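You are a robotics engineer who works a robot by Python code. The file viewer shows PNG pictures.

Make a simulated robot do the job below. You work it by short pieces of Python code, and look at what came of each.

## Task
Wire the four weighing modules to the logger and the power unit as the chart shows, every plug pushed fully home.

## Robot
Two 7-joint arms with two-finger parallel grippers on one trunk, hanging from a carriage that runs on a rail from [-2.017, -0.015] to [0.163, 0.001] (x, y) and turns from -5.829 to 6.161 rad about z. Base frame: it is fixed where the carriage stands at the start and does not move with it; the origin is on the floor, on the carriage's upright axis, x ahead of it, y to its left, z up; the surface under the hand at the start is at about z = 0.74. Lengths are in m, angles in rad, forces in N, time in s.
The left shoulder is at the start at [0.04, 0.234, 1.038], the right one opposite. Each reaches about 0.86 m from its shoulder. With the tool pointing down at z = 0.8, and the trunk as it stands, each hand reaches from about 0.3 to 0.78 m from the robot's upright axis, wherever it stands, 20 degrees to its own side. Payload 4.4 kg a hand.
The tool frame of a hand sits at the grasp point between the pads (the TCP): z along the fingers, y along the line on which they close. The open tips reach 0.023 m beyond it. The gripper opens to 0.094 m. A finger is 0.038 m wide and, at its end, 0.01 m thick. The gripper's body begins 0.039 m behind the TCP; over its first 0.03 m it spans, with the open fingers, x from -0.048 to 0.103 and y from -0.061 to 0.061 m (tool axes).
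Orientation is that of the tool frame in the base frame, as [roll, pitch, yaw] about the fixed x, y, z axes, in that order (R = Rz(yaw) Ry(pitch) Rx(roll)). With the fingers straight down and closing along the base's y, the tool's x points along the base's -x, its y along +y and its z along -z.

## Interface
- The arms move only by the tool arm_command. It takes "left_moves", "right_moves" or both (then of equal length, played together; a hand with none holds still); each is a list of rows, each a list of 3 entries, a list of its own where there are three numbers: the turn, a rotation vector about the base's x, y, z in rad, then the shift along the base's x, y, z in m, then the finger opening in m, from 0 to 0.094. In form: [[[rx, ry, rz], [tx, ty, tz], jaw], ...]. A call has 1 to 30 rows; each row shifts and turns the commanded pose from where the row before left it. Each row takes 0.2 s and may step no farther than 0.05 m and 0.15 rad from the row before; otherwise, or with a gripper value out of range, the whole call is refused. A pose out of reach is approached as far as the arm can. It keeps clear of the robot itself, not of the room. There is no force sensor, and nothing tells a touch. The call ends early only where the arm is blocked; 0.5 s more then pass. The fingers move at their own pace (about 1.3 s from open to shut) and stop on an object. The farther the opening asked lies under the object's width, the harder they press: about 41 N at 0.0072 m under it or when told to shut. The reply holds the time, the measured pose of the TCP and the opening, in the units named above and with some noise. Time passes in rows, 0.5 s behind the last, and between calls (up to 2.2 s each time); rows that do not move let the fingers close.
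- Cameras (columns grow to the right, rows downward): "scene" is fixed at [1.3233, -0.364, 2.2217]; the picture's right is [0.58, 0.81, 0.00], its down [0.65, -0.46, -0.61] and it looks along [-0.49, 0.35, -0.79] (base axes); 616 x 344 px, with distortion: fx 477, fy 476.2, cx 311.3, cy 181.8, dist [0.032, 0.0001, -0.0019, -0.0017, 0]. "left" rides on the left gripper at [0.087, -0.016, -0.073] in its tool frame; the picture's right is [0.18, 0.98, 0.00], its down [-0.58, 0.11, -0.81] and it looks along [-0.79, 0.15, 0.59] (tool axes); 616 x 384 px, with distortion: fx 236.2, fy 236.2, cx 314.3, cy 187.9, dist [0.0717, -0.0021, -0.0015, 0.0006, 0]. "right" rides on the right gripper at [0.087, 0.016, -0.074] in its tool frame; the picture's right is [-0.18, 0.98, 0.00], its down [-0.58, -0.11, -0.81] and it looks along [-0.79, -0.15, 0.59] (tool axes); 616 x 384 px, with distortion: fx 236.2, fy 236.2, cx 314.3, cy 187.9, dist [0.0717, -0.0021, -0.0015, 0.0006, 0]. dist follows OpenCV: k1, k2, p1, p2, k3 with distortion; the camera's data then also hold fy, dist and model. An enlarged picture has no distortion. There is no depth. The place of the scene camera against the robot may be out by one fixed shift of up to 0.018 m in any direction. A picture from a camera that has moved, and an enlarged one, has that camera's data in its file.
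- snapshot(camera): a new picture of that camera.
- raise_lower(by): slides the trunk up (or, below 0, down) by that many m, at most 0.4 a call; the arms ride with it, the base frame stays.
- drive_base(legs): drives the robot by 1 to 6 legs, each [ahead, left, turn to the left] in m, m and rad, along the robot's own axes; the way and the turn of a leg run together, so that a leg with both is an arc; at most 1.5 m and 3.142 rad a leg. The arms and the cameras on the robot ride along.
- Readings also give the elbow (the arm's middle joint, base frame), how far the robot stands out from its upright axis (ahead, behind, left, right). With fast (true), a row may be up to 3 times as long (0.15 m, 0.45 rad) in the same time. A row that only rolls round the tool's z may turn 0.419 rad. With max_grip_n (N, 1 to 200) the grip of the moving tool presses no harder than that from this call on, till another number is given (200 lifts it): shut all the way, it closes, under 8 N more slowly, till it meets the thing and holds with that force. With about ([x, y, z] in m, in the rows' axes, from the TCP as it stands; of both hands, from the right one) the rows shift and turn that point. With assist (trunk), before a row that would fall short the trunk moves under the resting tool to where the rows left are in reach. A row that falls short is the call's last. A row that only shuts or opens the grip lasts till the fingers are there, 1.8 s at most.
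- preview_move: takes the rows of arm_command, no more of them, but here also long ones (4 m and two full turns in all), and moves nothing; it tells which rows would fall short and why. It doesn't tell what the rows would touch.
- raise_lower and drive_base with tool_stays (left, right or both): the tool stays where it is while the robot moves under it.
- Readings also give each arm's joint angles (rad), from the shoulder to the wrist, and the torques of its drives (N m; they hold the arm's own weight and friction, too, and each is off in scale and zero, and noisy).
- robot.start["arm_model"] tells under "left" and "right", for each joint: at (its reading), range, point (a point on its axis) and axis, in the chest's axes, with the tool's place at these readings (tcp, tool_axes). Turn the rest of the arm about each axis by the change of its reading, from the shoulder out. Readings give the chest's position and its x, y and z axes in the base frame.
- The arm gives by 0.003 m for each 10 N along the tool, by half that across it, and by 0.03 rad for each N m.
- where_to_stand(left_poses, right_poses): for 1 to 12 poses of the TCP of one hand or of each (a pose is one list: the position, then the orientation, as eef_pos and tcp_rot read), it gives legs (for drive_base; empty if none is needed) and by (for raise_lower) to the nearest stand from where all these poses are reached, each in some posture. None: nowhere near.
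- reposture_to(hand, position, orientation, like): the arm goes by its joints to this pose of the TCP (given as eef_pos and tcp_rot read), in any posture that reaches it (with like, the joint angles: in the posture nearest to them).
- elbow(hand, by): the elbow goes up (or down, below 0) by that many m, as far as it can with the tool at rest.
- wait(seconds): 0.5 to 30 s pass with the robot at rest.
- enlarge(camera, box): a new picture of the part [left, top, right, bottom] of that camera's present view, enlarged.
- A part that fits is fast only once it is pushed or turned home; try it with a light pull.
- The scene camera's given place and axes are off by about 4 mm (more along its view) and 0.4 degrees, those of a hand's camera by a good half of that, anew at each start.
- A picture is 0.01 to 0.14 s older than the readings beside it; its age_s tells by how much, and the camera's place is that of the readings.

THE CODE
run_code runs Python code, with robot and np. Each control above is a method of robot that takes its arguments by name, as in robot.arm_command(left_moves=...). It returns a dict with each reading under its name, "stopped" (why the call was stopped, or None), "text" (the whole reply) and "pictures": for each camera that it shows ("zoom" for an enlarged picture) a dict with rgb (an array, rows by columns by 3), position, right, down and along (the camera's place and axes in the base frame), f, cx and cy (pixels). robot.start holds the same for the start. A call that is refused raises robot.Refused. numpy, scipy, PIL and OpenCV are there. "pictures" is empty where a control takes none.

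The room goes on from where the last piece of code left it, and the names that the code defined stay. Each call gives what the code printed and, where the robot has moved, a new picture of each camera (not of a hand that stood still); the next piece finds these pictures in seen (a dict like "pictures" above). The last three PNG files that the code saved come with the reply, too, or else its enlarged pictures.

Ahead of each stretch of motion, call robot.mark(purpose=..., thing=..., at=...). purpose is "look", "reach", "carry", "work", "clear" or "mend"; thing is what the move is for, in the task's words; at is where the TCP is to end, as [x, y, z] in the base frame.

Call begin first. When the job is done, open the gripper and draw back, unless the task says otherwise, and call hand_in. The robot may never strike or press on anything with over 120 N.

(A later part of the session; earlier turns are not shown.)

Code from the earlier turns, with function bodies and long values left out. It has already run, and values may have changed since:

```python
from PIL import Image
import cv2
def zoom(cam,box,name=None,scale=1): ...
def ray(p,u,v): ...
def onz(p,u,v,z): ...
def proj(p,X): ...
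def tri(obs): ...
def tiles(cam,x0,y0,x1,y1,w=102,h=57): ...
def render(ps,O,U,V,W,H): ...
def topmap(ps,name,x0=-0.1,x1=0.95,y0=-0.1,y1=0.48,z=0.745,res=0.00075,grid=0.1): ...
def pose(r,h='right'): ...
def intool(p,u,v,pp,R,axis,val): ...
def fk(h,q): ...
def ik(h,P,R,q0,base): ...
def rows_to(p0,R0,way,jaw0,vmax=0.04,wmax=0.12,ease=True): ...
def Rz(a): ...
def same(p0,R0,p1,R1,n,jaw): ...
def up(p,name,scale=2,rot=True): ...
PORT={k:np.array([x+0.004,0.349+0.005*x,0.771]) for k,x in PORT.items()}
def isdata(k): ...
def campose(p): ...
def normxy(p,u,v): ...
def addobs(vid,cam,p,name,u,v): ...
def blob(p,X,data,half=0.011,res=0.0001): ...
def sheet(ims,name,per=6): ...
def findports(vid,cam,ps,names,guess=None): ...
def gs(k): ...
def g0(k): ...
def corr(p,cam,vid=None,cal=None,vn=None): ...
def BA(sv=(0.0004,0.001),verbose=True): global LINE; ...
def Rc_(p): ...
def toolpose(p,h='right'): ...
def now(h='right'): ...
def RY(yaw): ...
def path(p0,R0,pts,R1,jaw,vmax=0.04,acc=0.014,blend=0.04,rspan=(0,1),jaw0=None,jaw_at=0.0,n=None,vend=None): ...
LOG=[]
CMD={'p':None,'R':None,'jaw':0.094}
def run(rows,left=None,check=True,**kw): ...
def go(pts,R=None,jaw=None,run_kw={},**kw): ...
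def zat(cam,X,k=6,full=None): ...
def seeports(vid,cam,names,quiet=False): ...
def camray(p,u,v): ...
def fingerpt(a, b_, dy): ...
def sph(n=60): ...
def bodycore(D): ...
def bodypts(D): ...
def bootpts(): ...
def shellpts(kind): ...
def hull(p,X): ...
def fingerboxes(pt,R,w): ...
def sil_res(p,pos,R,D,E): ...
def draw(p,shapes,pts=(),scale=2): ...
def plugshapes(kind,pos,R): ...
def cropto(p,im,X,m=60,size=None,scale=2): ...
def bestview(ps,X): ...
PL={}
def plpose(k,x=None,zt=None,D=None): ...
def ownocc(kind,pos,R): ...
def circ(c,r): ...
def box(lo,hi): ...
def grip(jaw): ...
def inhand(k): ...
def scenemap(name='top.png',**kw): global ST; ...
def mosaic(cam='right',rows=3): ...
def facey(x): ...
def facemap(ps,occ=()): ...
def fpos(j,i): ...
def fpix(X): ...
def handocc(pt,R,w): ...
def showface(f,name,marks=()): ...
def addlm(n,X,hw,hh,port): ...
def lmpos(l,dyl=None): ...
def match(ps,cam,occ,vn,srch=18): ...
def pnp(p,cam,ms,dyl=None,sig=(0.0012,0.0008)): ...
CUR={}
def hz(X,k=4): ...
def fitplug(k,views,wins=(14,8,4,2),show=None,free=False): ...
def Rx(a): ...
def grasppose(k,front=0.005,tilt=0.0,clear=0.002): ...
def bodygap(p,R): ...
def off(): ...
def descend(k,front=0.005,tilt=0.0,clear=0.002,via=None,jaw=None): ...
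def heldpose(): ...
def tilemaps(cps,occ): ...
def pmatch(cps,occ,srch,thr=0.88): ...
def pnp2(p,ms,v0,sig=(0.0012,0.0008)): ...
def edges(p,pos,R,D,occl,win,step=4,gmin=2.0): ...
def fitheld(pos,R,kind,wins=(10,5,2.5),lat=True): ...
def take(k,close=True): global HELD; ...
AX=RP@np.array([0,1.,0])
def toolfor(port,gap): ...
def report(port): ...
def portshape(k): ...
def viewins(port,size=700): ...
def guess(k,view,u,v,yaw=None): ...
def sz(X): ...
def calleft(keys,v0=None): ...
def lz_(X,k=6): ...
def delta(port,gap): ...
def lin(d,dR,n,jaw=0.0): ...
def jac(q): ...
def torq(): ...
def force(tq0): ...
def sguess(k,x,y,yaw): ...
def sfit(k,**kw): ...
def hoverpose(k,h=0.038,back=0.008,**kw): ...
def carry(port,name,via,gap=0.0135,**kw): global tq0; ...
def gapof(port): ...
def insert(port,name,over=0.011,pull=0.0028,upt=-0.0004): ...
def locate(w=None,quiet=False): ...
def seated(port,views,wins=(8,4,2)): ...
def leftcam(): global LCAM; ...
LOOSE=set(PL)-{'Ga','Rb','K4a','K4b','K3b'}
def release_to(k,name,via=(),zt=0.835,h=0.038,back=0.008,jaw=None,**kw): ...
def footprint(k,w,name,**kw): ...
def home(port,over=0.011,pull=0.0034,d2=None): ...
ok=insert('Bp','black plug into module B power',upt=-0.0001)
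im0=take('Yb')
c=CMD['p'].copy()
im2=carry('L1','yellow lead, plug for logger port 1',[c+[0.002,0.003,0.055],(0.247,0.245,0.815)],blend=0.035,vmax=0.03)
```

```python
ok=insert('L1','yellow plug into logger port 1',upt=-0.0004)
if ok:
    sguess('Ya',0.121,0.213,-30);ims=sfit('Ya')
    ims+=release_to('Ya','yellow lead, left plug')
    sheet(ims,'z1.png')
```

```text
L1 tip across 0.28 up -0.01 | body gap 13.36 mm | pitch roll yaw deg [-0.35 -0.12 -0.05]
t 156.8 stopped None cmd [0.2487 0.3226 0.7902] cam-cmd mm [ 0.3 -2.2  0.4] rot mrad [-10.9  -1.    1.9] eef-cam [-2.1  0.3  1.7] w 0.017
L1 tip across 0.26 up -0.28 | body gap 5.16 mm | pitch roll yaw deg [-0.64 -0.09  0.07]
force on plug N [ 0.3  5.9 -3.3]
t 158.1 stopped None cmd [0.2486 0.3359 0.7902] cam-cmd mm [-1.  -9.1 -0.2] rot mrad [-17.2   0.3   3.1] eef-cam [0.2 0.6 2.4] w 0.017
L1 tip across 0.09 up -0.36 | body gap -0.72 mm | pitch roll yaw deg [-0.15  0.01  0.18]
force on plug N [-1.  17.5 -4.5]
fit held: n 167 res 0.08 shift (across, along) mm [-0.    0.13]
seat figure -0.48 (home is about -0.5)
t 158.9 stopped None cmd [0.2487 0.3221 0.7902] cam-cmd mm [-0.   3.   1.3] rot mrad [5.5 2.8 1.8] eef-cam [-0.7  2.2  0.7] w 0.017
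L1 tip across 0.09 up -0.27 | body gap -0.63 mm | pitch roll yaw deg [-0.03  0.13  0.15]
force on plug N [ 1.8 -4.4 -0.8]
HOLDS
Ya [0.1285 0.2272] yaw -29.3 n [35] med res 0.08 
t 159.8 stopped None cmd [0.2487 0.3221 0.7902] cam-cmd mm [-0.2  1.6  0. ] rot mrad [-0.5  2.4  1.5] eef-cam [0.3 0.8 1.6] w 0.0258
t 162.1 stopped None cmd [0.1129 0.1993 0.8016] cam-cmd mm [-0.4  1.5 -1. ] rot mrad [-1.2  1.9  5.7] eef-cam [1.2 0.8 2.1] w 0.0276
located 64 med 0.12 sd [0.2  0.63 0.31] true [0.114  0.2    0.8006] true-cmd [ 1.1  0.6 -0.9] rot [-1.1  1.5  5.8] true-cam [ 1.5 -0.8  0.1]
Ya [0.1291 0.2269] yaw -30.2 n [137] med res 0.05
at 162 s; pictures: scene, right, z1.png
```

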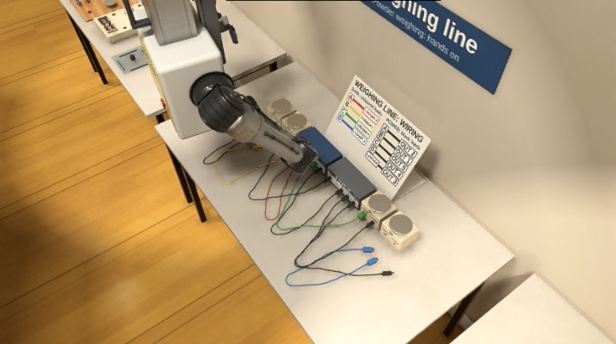

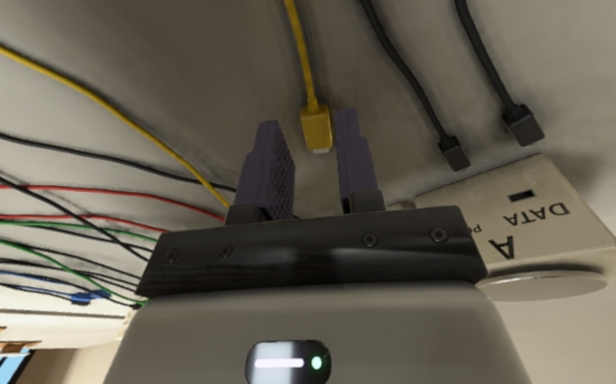

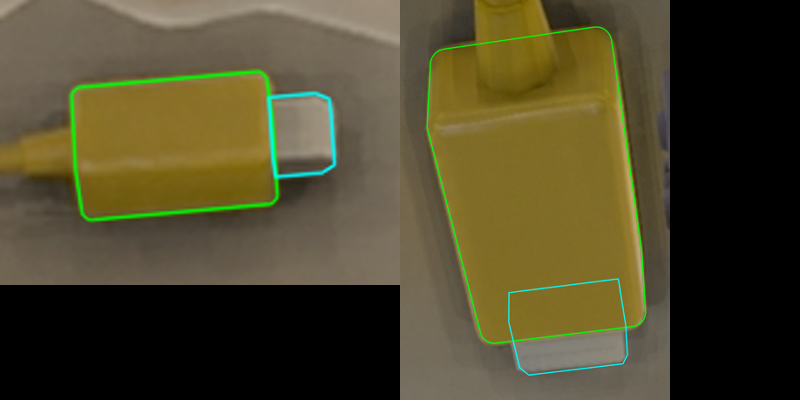

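```python
descend('Ya',clear=0.0022)
im0=take('Ya');LOOSE.discard('Ya')
c=CMD['p'].copy()
im2=carry('Bd','yellow lead, plug for module B data',[c+[0.006,0.012,0.03],(0.14,0.26,0.796)],blend=0.025,vmax=0.025,acc=0.01)
sheet([im0,im2[1]],'z1.png');scenemap();up(zat('left',[0.08,0.25,0.76],2.5),'z2.png')
```

```text
gap (array([108.7,  92.4, 145.1,  92.2]), array([0.803, 0.803, 0.803, 0.803]))
t 163.4 stopped None cmd [0.116  0.2055 0.7647] cam-cmd mm [ 0.3  0.3 -1.1] rot mrad [-0.7  0.5  2.2] eef-cam [0.3 0.5 1.7] w 0.0276
t 164.2 stopped None cmd [0.116  0.2055 0.7647] cam-cmd mm [ 0.4  0.3 -1.2] rot mrad [-0.7  0.5  2.2] eef-cam [0.3 0.5 1.7] w 0.0165
located 50 med 0.12 sd [0.19 0.72 0.26] true [0.118  0.2066 0.7636] true-cmd [ 2.1  1.1 -1.1] rot [-0.7  0.4  2.1] true-cam [1.6 0.8 0. ]
fit held: n 164 res 0.06 shift (across, along) mm [-0.18  1.12]
held [-24.23   0.28  18.91]
t 166.6 stopped None cmd [0.1426 0.3095 0.7898] cam-cmd mm [-0.3  1.7  1. ] rot mrad [ 1.6  3.6 -0.8] eef-cam [ 0.3 -0.7  0.5] w 0.0165
located 249 med 0.07 sd [0.11 0.1  0.16] true [0.1438 0.3103 0.7894] true-cmd [ 1.3  0.8 -0.4] rot [ 0.5  2.6 -0.1] true-cam [ 1.5 -0.9 -1.4]
Bd tip across 1.22 up -0.91 | body gap 13.72 mm | pitch roll yaw deg [ 0.03  0.15 -0.01]
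fit held: n 164 res 0.03 shift (across, along) mm [-0.18 -0.01]
at 167 s; pictures: scene, right, z1.png, top.png, z2.png
```

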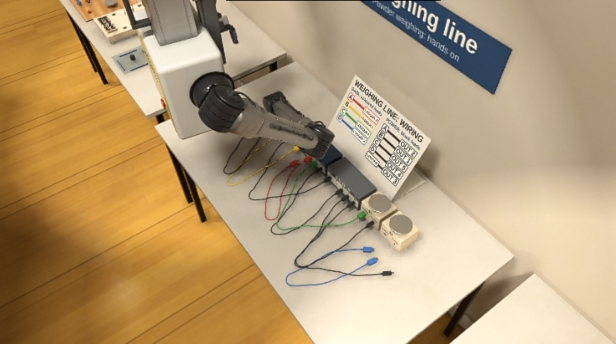

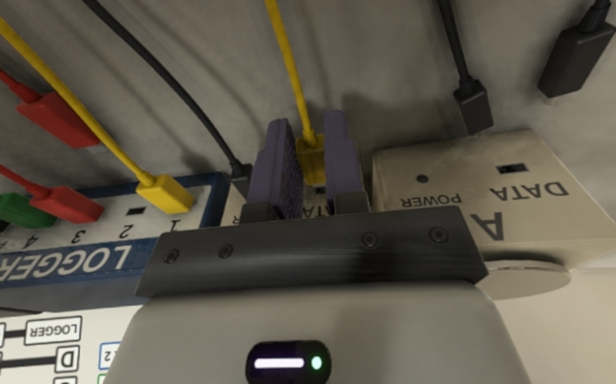

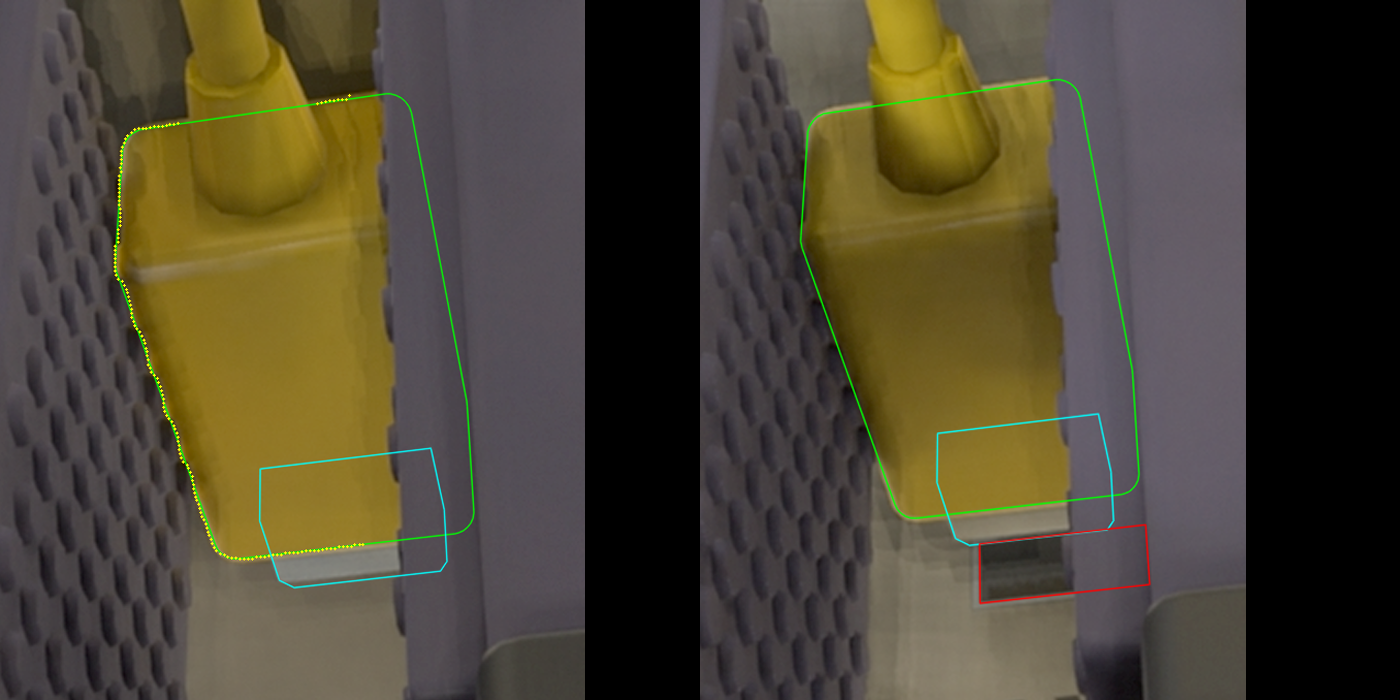

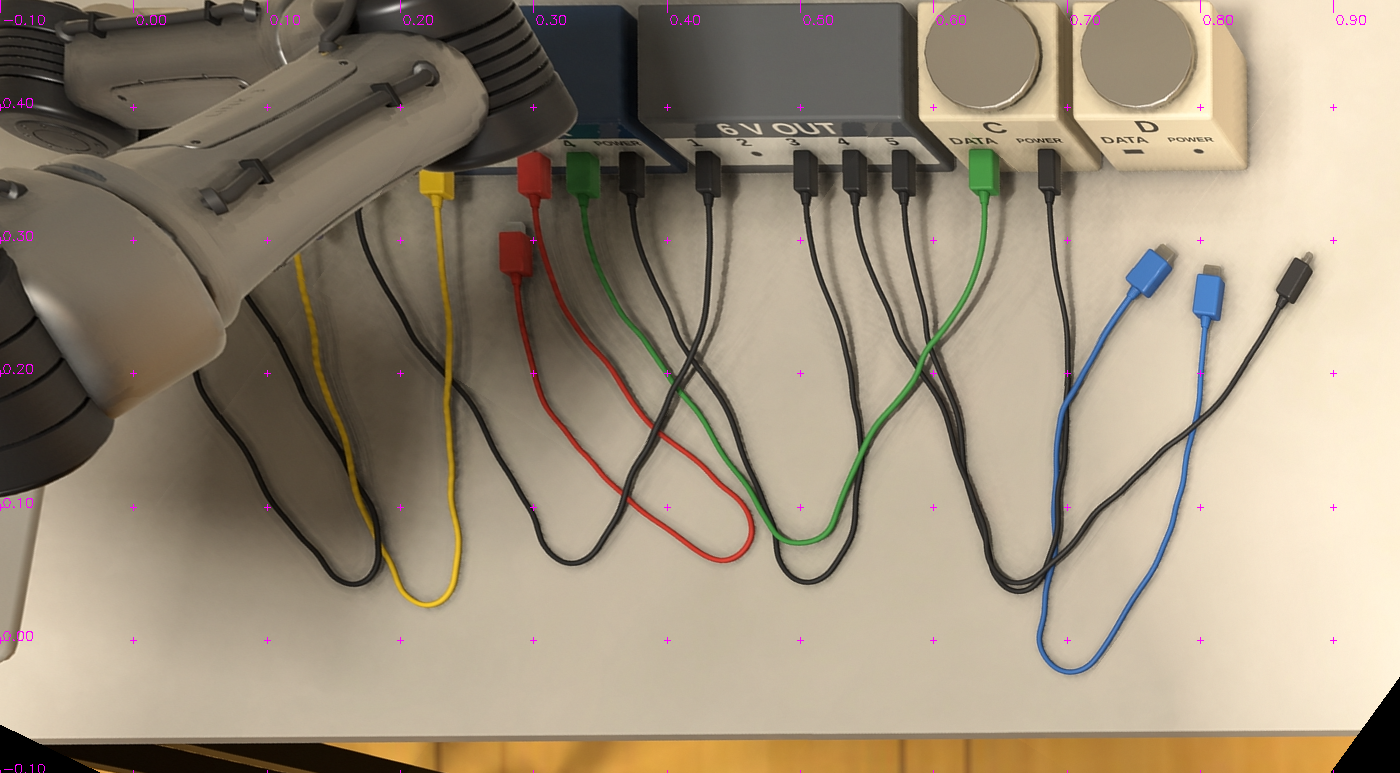

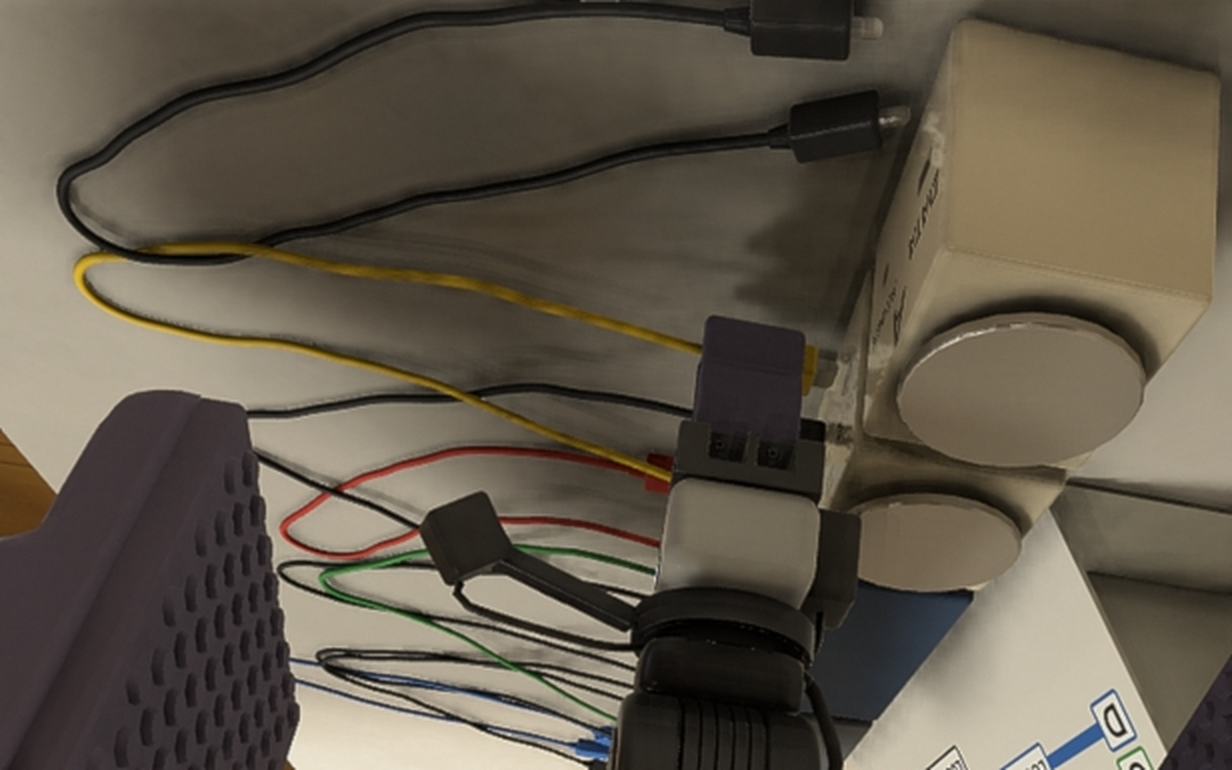

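```python
ok=insert('Bd','yellow plug into module B data',upt=-0.0003)
full=corr(robot.snapshot(camera='right')['pictures']['right'],'right',vn=CUR['vn'])
up(full,'z2.png')
```

```text
Bd tip across 1.22 up -0.91 | body gap 13.72 mm | pitch roll yaw deg [ 0.03  0.15 -0.01]
t 167.6 stopped None cmd [0.1413 0.3217 0.7904] cam-cmd mm [ 0.6 -3.2  0.9] rot mrad [-3.8  2.3  0.2] eef-cam [-0.6  0.8  0.8] w 0.0165
Bd tip across -0.37 up -0.10 | body gap 5.64 mm | pitch roll yaw deg [-0.4   0.19  0.03]
force on plug N [ 0.   6.7 -0.3]
t 168.7 stopped None cmd [0.1412 0.335  0.7904] cam-cmd mm [  0.2 -11.4   0.5] rot mrad [-21.6  -1.1   2.4] eef-cam [-0.1  1.2  1. ] w 0.0165
Bd tip across -0.32 up -0.12 | body gap -0.04 mm | pitch roll yaw deg [-0.59 -0.02  0.24]
force on plug N [-0.8 19.2 -0.6]
fit held: n 163 res 0.08 shift (across, along) mm [-0.    0.04]
seat figure 0.04 (home is about -0.5)
t 169.6 stopped None cmd [0.1413 0.3212 0.7904] cam-cmd mm [ 0.2  3.7 -0. ] rot mrad [0.5 1.8 4. ] eef-cam [-0.  -0.1  1.4] w 0.0165
Bd tip across -0.31 up -0.02 | body gap -0.02 mm | pitch roll yaw deg [-0.22  0.12  0.39]
force on plug N [ 2.  -4.1  4. ]
HOLDS
at 170 s; pictures: scene, right, z2.png
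```

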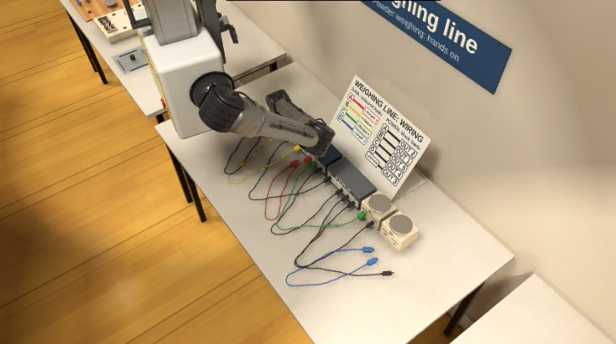

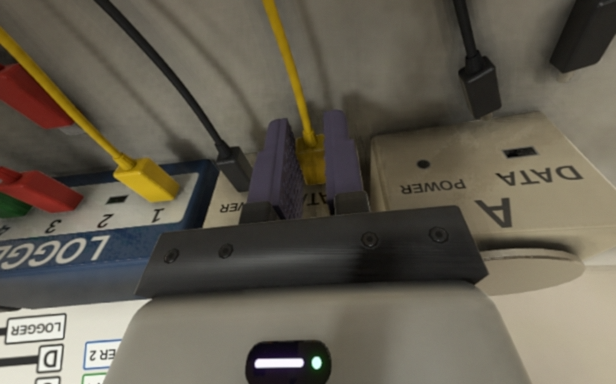

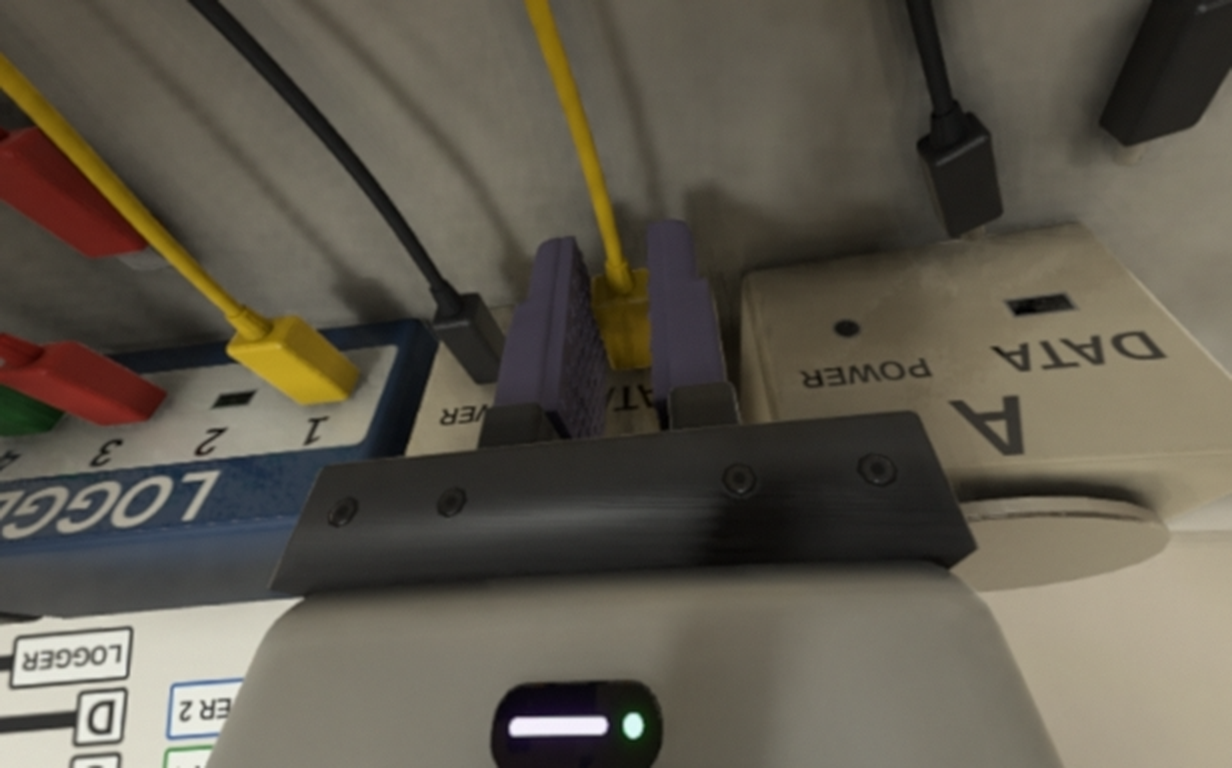

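```python
guess('K0b',full,968/2,185/2,24);guess('K0a',full,1165/2,75/2,10)
ims=fitplug('K0b',[(hz(plpose('K0b')[0]-[0,.012,0]),CUR['occ'])],wins=(16,10,5,2))
sheet(ims,'z1.png')
def bodygap(p,R):
    B=np.array([[-0.048,y,-0.044] for y in(-.016,.016)]+[[-0.027,y,-0.039] for y in(-.052,.052)]+[[-0.019,y,0.023] for y in(-.022,.022)]+[[-0.048,y,-0.039] for y in(-.016,.016)])@R.T+p
    return np.round((facey(B[:,0])-B[:,1])*1e3,1),np.round(B[:,2],3)
for t,d in[(8,0.016),(10,0.013),(12,0.011),(14,0.009)]:
    g,Rg=grasppose('K0b',d,np.radians(t),0.0012);print(t,d,g,bodygap(g,Rg)[0])
up(zat('left',PORT['Bd']-AX*0.01,6),'z2.png')
```

```text
K0b [0.0438 0.336 ] yaw 24.6 n [112] med res 0.04 
8 0.016 [0.0596 0.3015 0.7652] [ 1.8 14.9  5.4 48.  17.1 35.1  1.2 14.3]
10 0.013 [0.0586 0.3036 0.7657] [ 1.3 14.5  4.7 47.3 14.3 32.4  0.6 13.7]
12 0.011 [0.058  0.3048 0.7662] [ 1.8 14.9  4.8 47.5 12.5 30.5  0.8 14. ]
14 0.009 [0.0575 0.306  0.7667] [ 2.3 15.4  5.  47.6 10.7 28.7  1.2 14.3]
at 170 s; pictures: z1.png, z2.png
```

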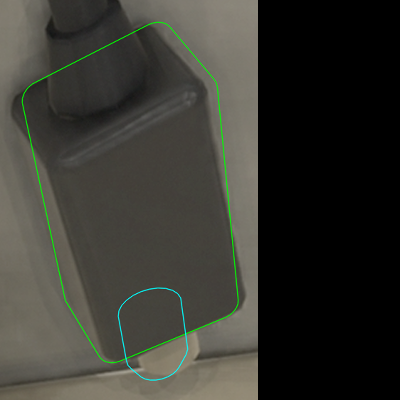

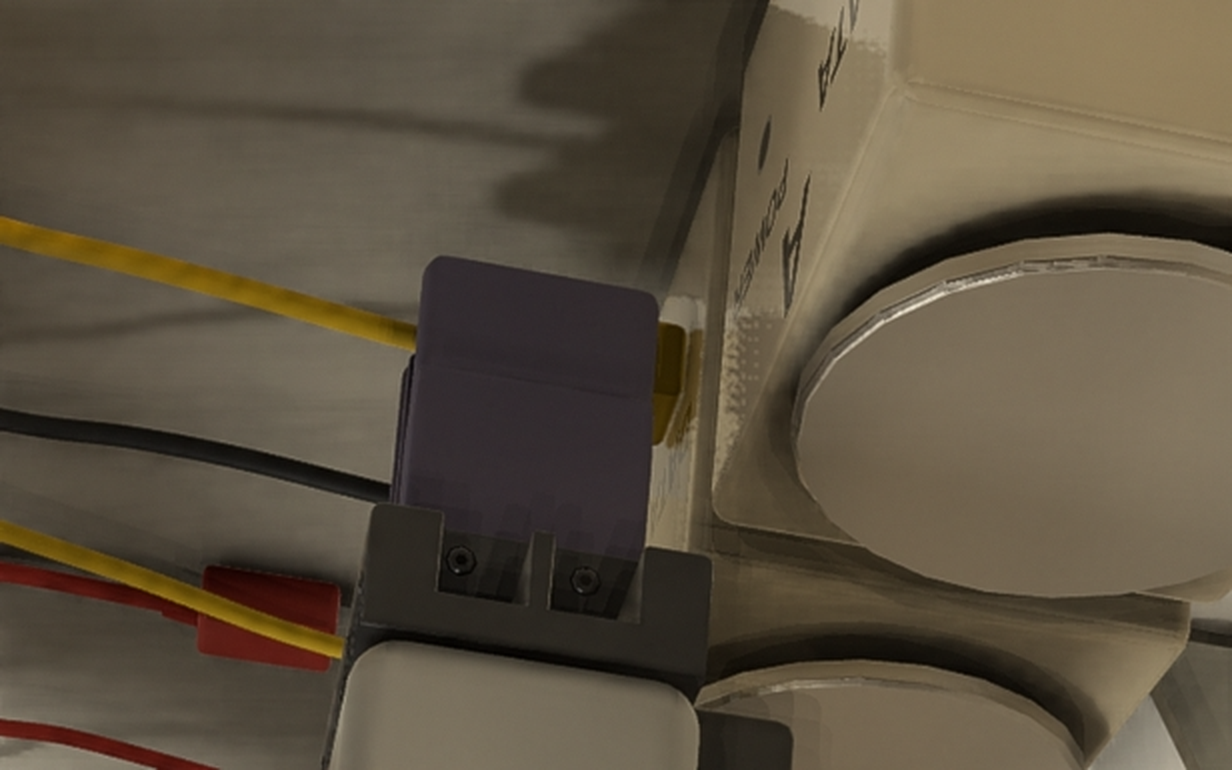

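```python
v=hz(plpose('K0b')[0]-[0,.012,0],5)
PL['K0b']['x']=np.array([0.0425,0.336,np.radians(30)])
ims=fitplug('K0b',[(v,CUR['occ'])],wins=(8,5,3,2))
ims+=fitplug('K0b',[(v,CUR['occ'])],wins=(8,5,3,2),free=True)
lv=lz_(plpose('K0b')[0]-[0,0.015,0],6)
Image.fromarray(draw(lv,plugshapes('p',*plpose('K0b'))+[portshape('Ad')])).save('z2.png')
sheet(ims,'z1.png')
```

```text
K0b [0.043  0.3357] yaw 29.0 n [172] med res 0.03 
K0b [0.043  0.3357] yaw 28.5 n [157] med res 0.02 dz 0.1 pitch 0.3 roll 1.5
at 170 s; pictures: z2.png, z1.png
```

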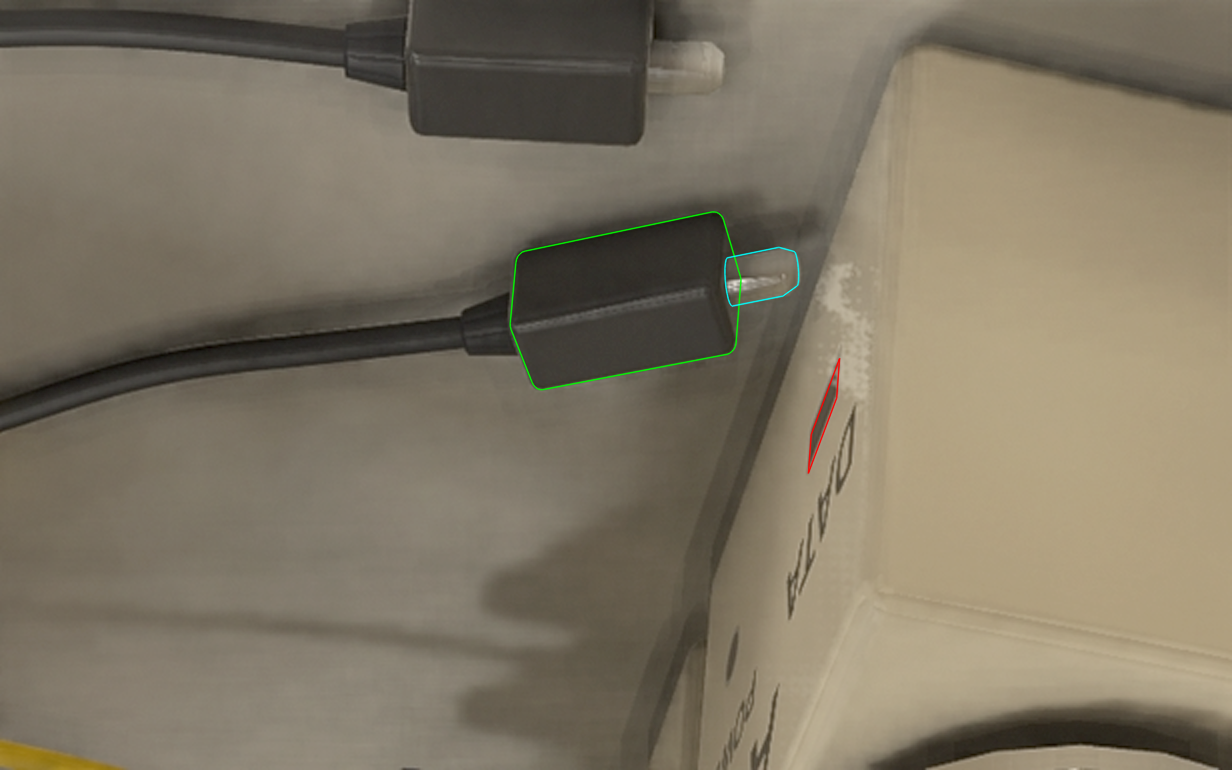

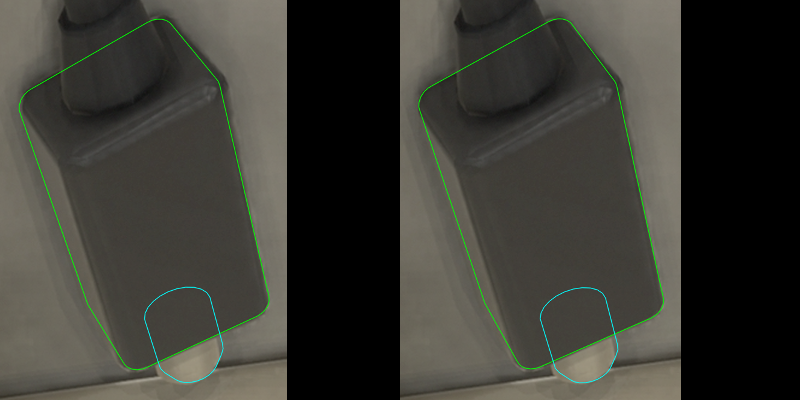

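```python
TK=np.radians(11)
for d in(0.013,0.014,0.015):
    g,Rg=grasppose('K0b',d,TK,0.0013);print(d,g,bodygap(g,Rg)[0])
ims=release_to('K0b','black lead for module A, right plug',front=0.014,tilt=TK,clear=0.0013,h=0.036,back=0.008)
ims+=fitplug('K0a',[(hz(plpose('K0a')[0]-[0,.012,0]),CUR['occ'])],wins=(16,10,5,2))
g,Rg=grasppose('K0b',0.014,TK,0.0013);print(g,bodygap(g,Rg)[0]);print(LOG[-1][4]['right_joint angles'],LOG[-1][4]['right_elbow'])
lv=lz_(PORT['Bd']-AX*0.01,6);up(lv,'z2.png')
ims+=seated('Bd',[(sz(PORT['Bd']-AX*0.015),[])])
sheet([cv2.resize(i,(400,400)) for i in ims],'z1.png')
```

```text
0.013 [0.0602 0.304  0.7661] [ 2.  17.1  2.3 51.4 12.9 33.7  1.1 16.2]
0.014 [0.0607 0.3031 0.7661] [ 2.8 17.9  3.2 52.3 13.8 34.6  2.  17.1]
0.015 [0.0612 0.3022 0.7661] [ 3.7 18.8  4.1 53.1 14.7 35.5  2.9 18. ]
t 170.7 stopped None cmd [0.1413 0.3212 0.7904] cam-cmd mm [ 0.9 -0.7 -1.2] rot mrad [ 0.6  1.7 -3.8] eef-cam [-1.   1.   1.7] w 0.0257
t 172.9 stopped None cmd [0.0645 0.2961 0.8021] cam-cmd mm [-1.1 -1.   0.1] rot mrad [-3.1  2.8  2.3] eef-cam [1.3 1.6 0.5] w 0.0243
located 92 med 0.07 sd [0.18 0.12 0.15] true [0.0651 0.296  0.8021] true-cmd [ 0.6 -0.   0. ] rot [-2.4  0.4  3. ] true-cam [ 1.7  0.9 -0.1]
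K0b [0.0433 0.336 ] yaw 27.9 n [99] med res 0.06 
K0a [0.0164 0.3183] yaw 13.5 n [62] med res 0.03 
[0.0606 0.3033 0.7661] [ 2.6 17.4  3.4 51.5 13.8 34.1  1.8 16.6]
[0.934, -0.07, -1.962, 1.627, 0.709, -1.274, 1.288] [0.3918, 0.2972, 1.0594]
Bd seated: gap 0.19 mm across -0.01 up 0.00 n [59] res 0.13
at 173 s; pictures: scene, right, z2.png, z1.png
```

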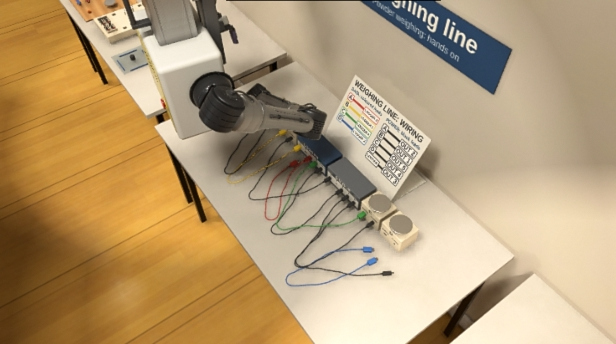

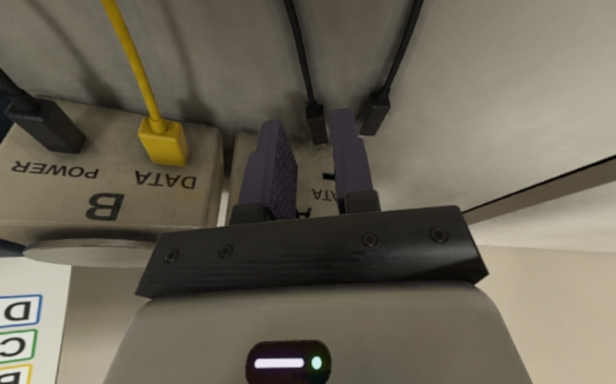

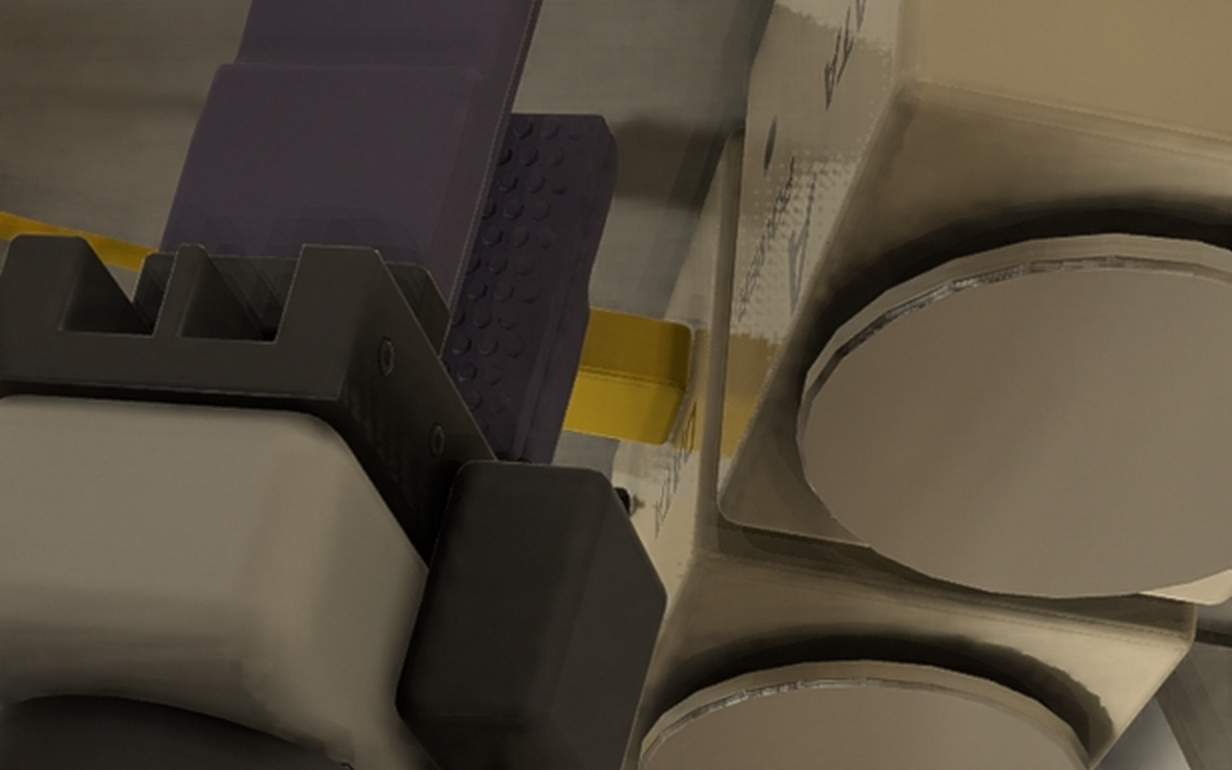

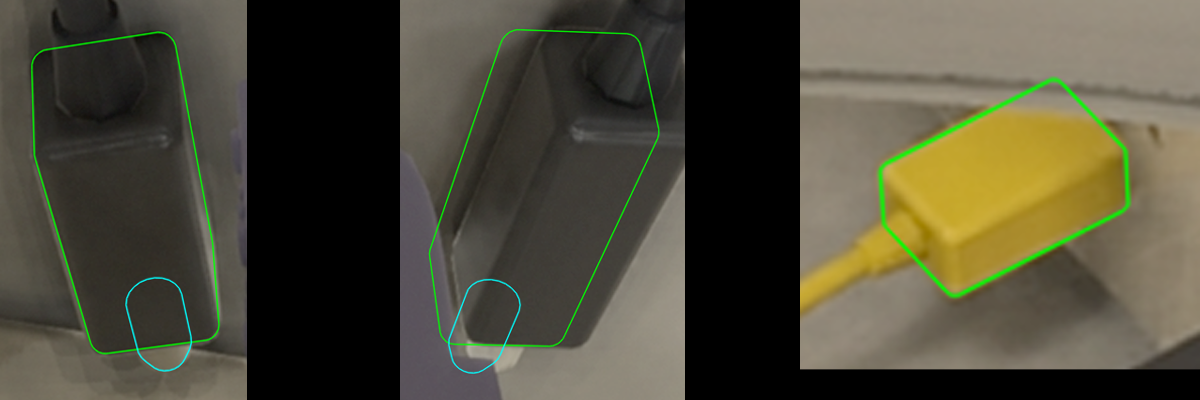

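```python
descend('K0b',0.0148,TK,0.0013,via=[(0.002,-0.004,0.018)])
im0=take('K0b');LOOSE.discard('K0b')
sheet([im0],'z1.png');up(zat('left',plpose('K0b')[0]-[0,0.015,-0.01],5),'z2.png')
```

```text
gap (array([ 3.3, 18.1,  4.1, 52.2, 14.4, 34.8,  2.5, 17.3]), array([0.818, 0.818, 0.809, 0.809, 0.747, 0.747, 0.813, 0.813]))
t 174.2 stopped None cmd [0.0604 0.3027 0.766 ] cam-cmd mm [ 1.  -0.7 -0.4] rot mrad [-4.9  2.3  3.1] eef-cam [-0.3  1.4  1.6] w 0.0243
t 175.0 stopped None cmd [0.0604 0.3027 0.766 ] cam-cmd mm [-0.9  0.1 -0.6] rot mrad [-2.6  1.9  1.6] eef-cam [-0.7  1.5  1.9] w 0.0117
located 47 med 0.07 sd [0.24 0.47 0.17] true [0.0603 0.3036 0.7657] true-cmd [-0.2  1.  -0.3] rot [-2.6  1.5  1.7] true-cam [0.7 0.9 0.3]
fit held: n 93 res 0.09 shift (across, along) mm [-0.    1.63]
held [-33.51   0.1   27.9 ]
at 175 s; pictures: scene, right, z1.png, z2.png
```

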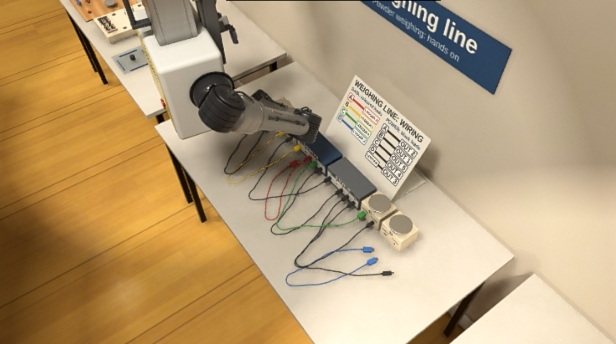

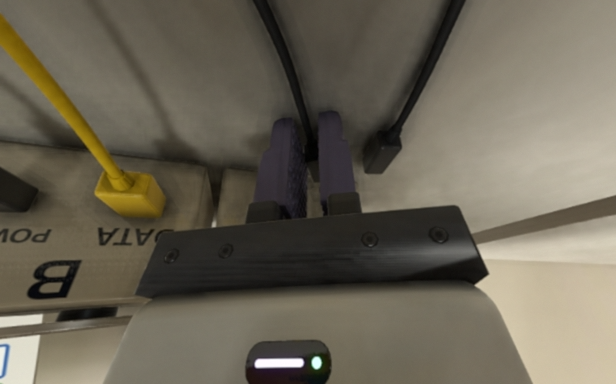

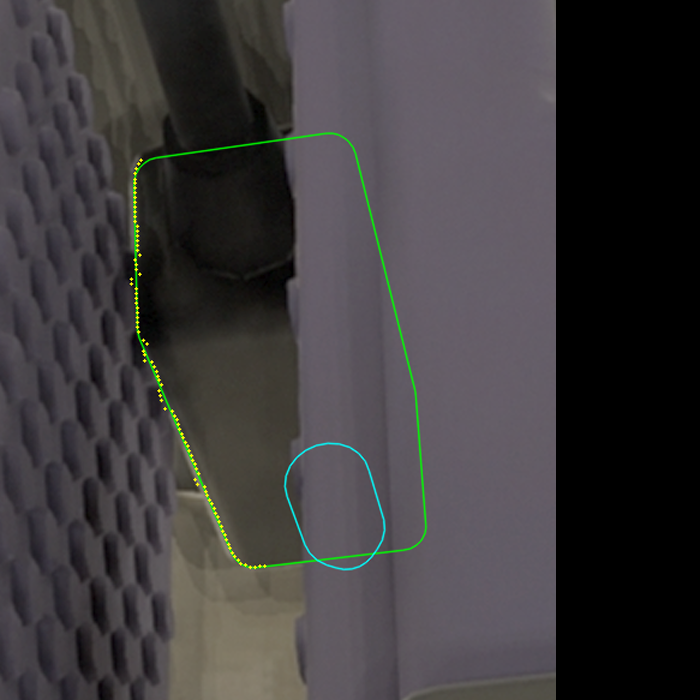

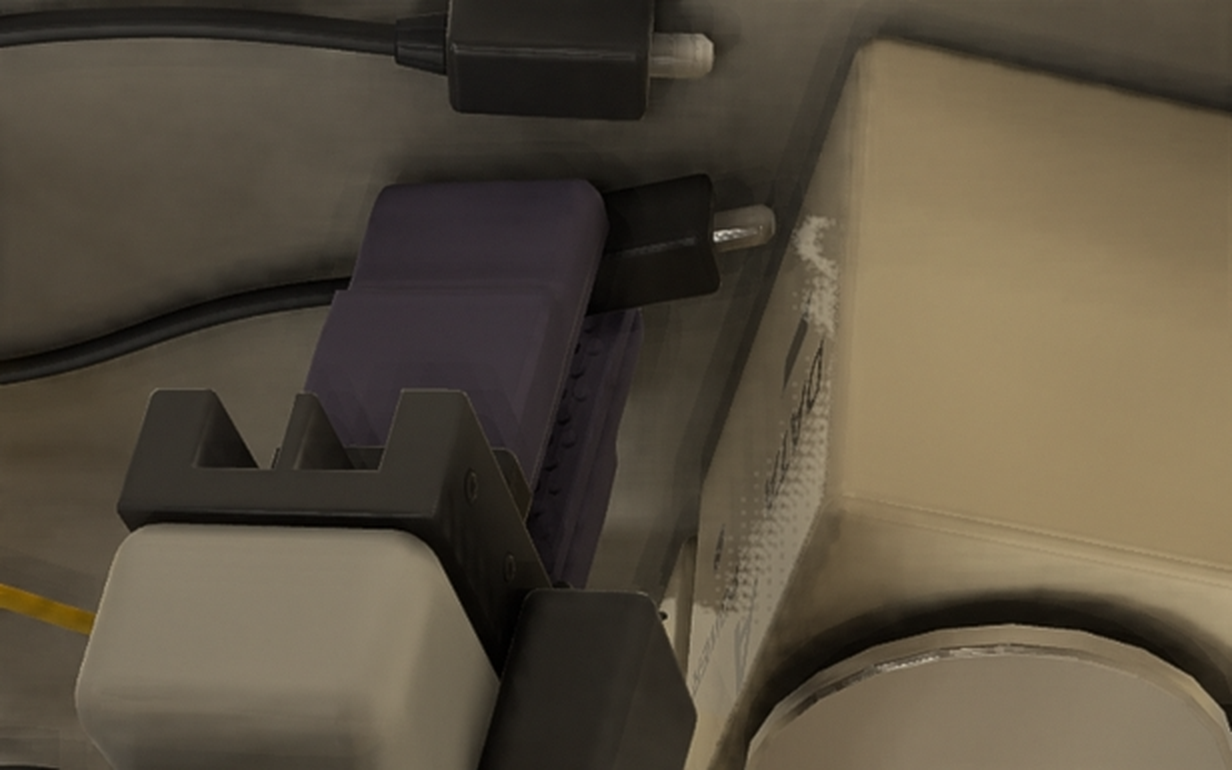

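```python
lv=lz_(plpose('K0b')[0]-[0,0.015,0],6)
PLb=PL['K0b']['x'].copy()
Image.fromarray(draw(lv,plugshapes('p',*heldpose())+[portshape('Ad')])).save('z1.png')
c=CMD['p'].copy();pi_,Ri=toolfor('O2',0.0135)
robot.mark(purpose='carry',thing='black lead for module A, plug for OUT 2',at=toolfor('O2',0)[0].tolist())
go([c+[0.004,-0.012,0.02],c+[0.012,-0.025,0.08],(0.20,0.235,0.86),(0.33,0.215,0.86)],Ri,vmax=0.03,blend=0.05,rspan=(0.12,1))
scenemap();up(zat('left',[0.12,0.2,0.76],2),'z2.png')
```

```text
t 178.2 stopped None cmd [0.33  0.215 0.86 ] cam-cmd mm [ 0.5 -0.3 -1.1] rot mrad [-2.9  3.3  2.1] eef-cam [-0.2  0.9  1.9] w 0.0117
at 178 s; pictures: scene, right, z1.png, top.png, z2.png
```

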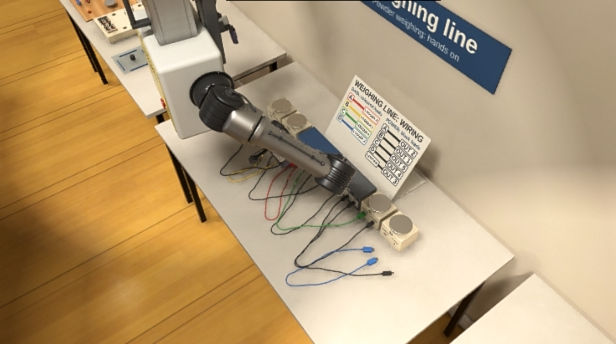

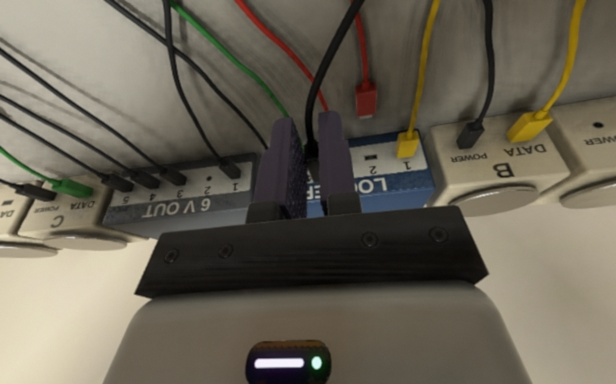

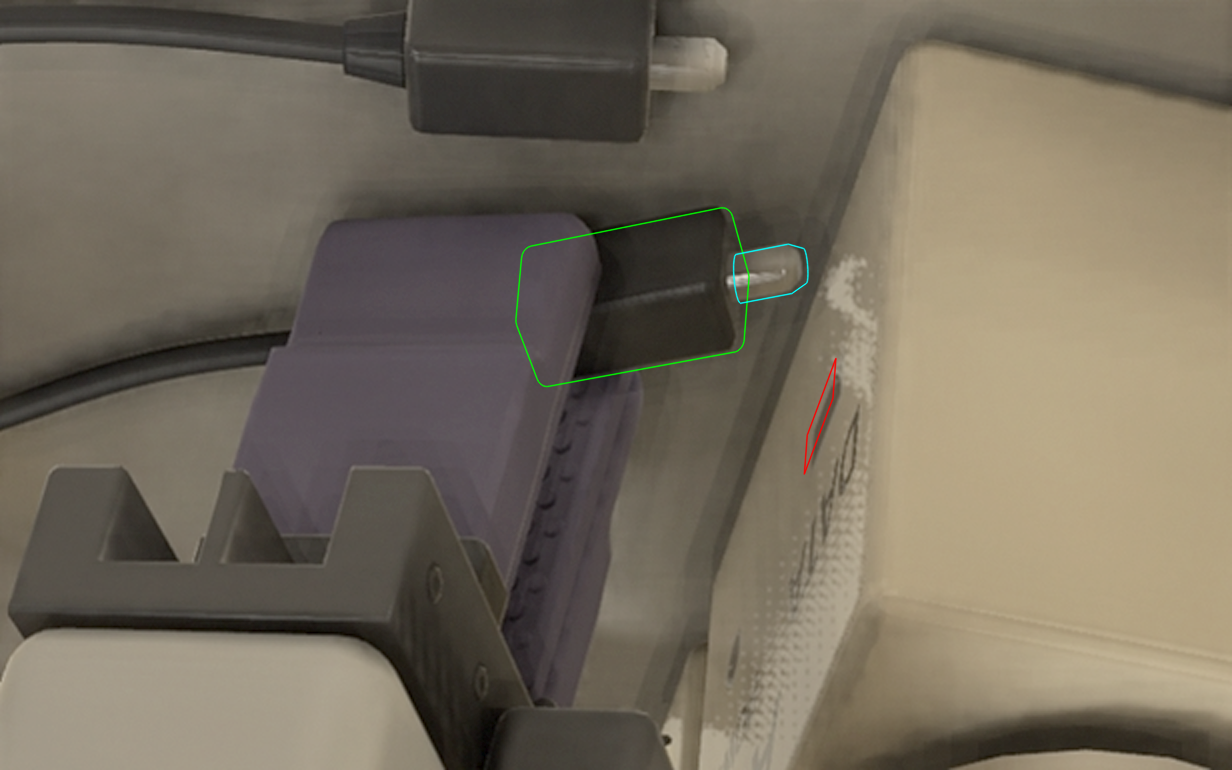

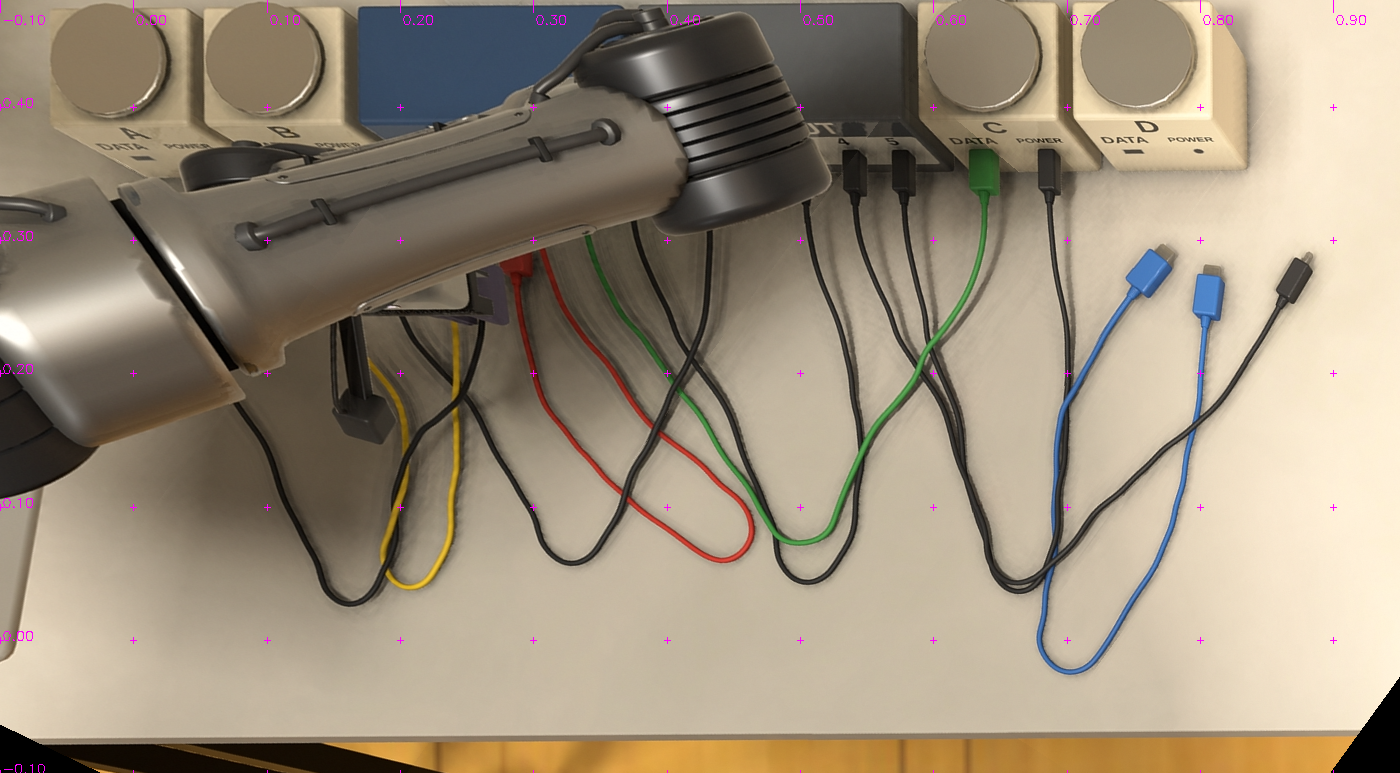

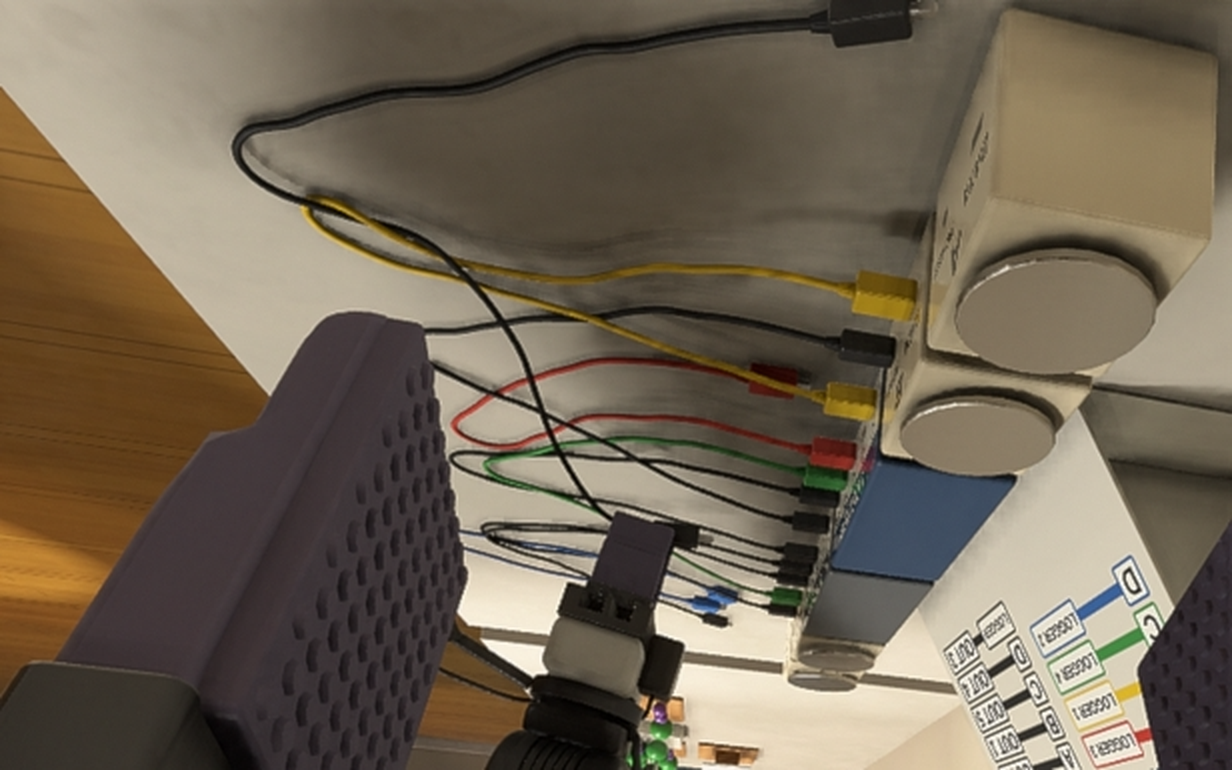

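```python
im2=carry('O2','black lead for module A, plug for OUT 2',[(0.475,0.195,0.845),(0.485,0.25,0.803)],vmax=0.028,blend=0.05,rspan=(0,1))
sheet([im2[0],im2[1]],'z1.png');scenemap();up(zat('left',[0.12,0.2,0.76],2),'z2.png')
```

```text
t 181.3 stopped None cmd [0.4845 0.2978 0.7918] cam-cmd mm [-1.3  0.9 -0.2] rot mrad [-1.2  4.3  2. ] eef-cam [-0.5 -0.3  0.9] w 0.0117
located 216 med 0.04 sd [0.09 0.06 0.13] true [0.4835 0.2984 0.7921] true-cmd [-0.9  0.6  0.2] rot [-1.7  2.9  2.5] true-cam [ 0.4 -0.3  0.4]
O2 tip across -1.10 up -0.38 | body gap 13.98 mm | pitch roll yaw deg [-0.1   0.17  0.14]
fit held: n 95 res 0.09 shift (across, along) mm [-0.   -0.16]
at 181 s; pictures: scene, right, z1.png, top.png, z2.png
```

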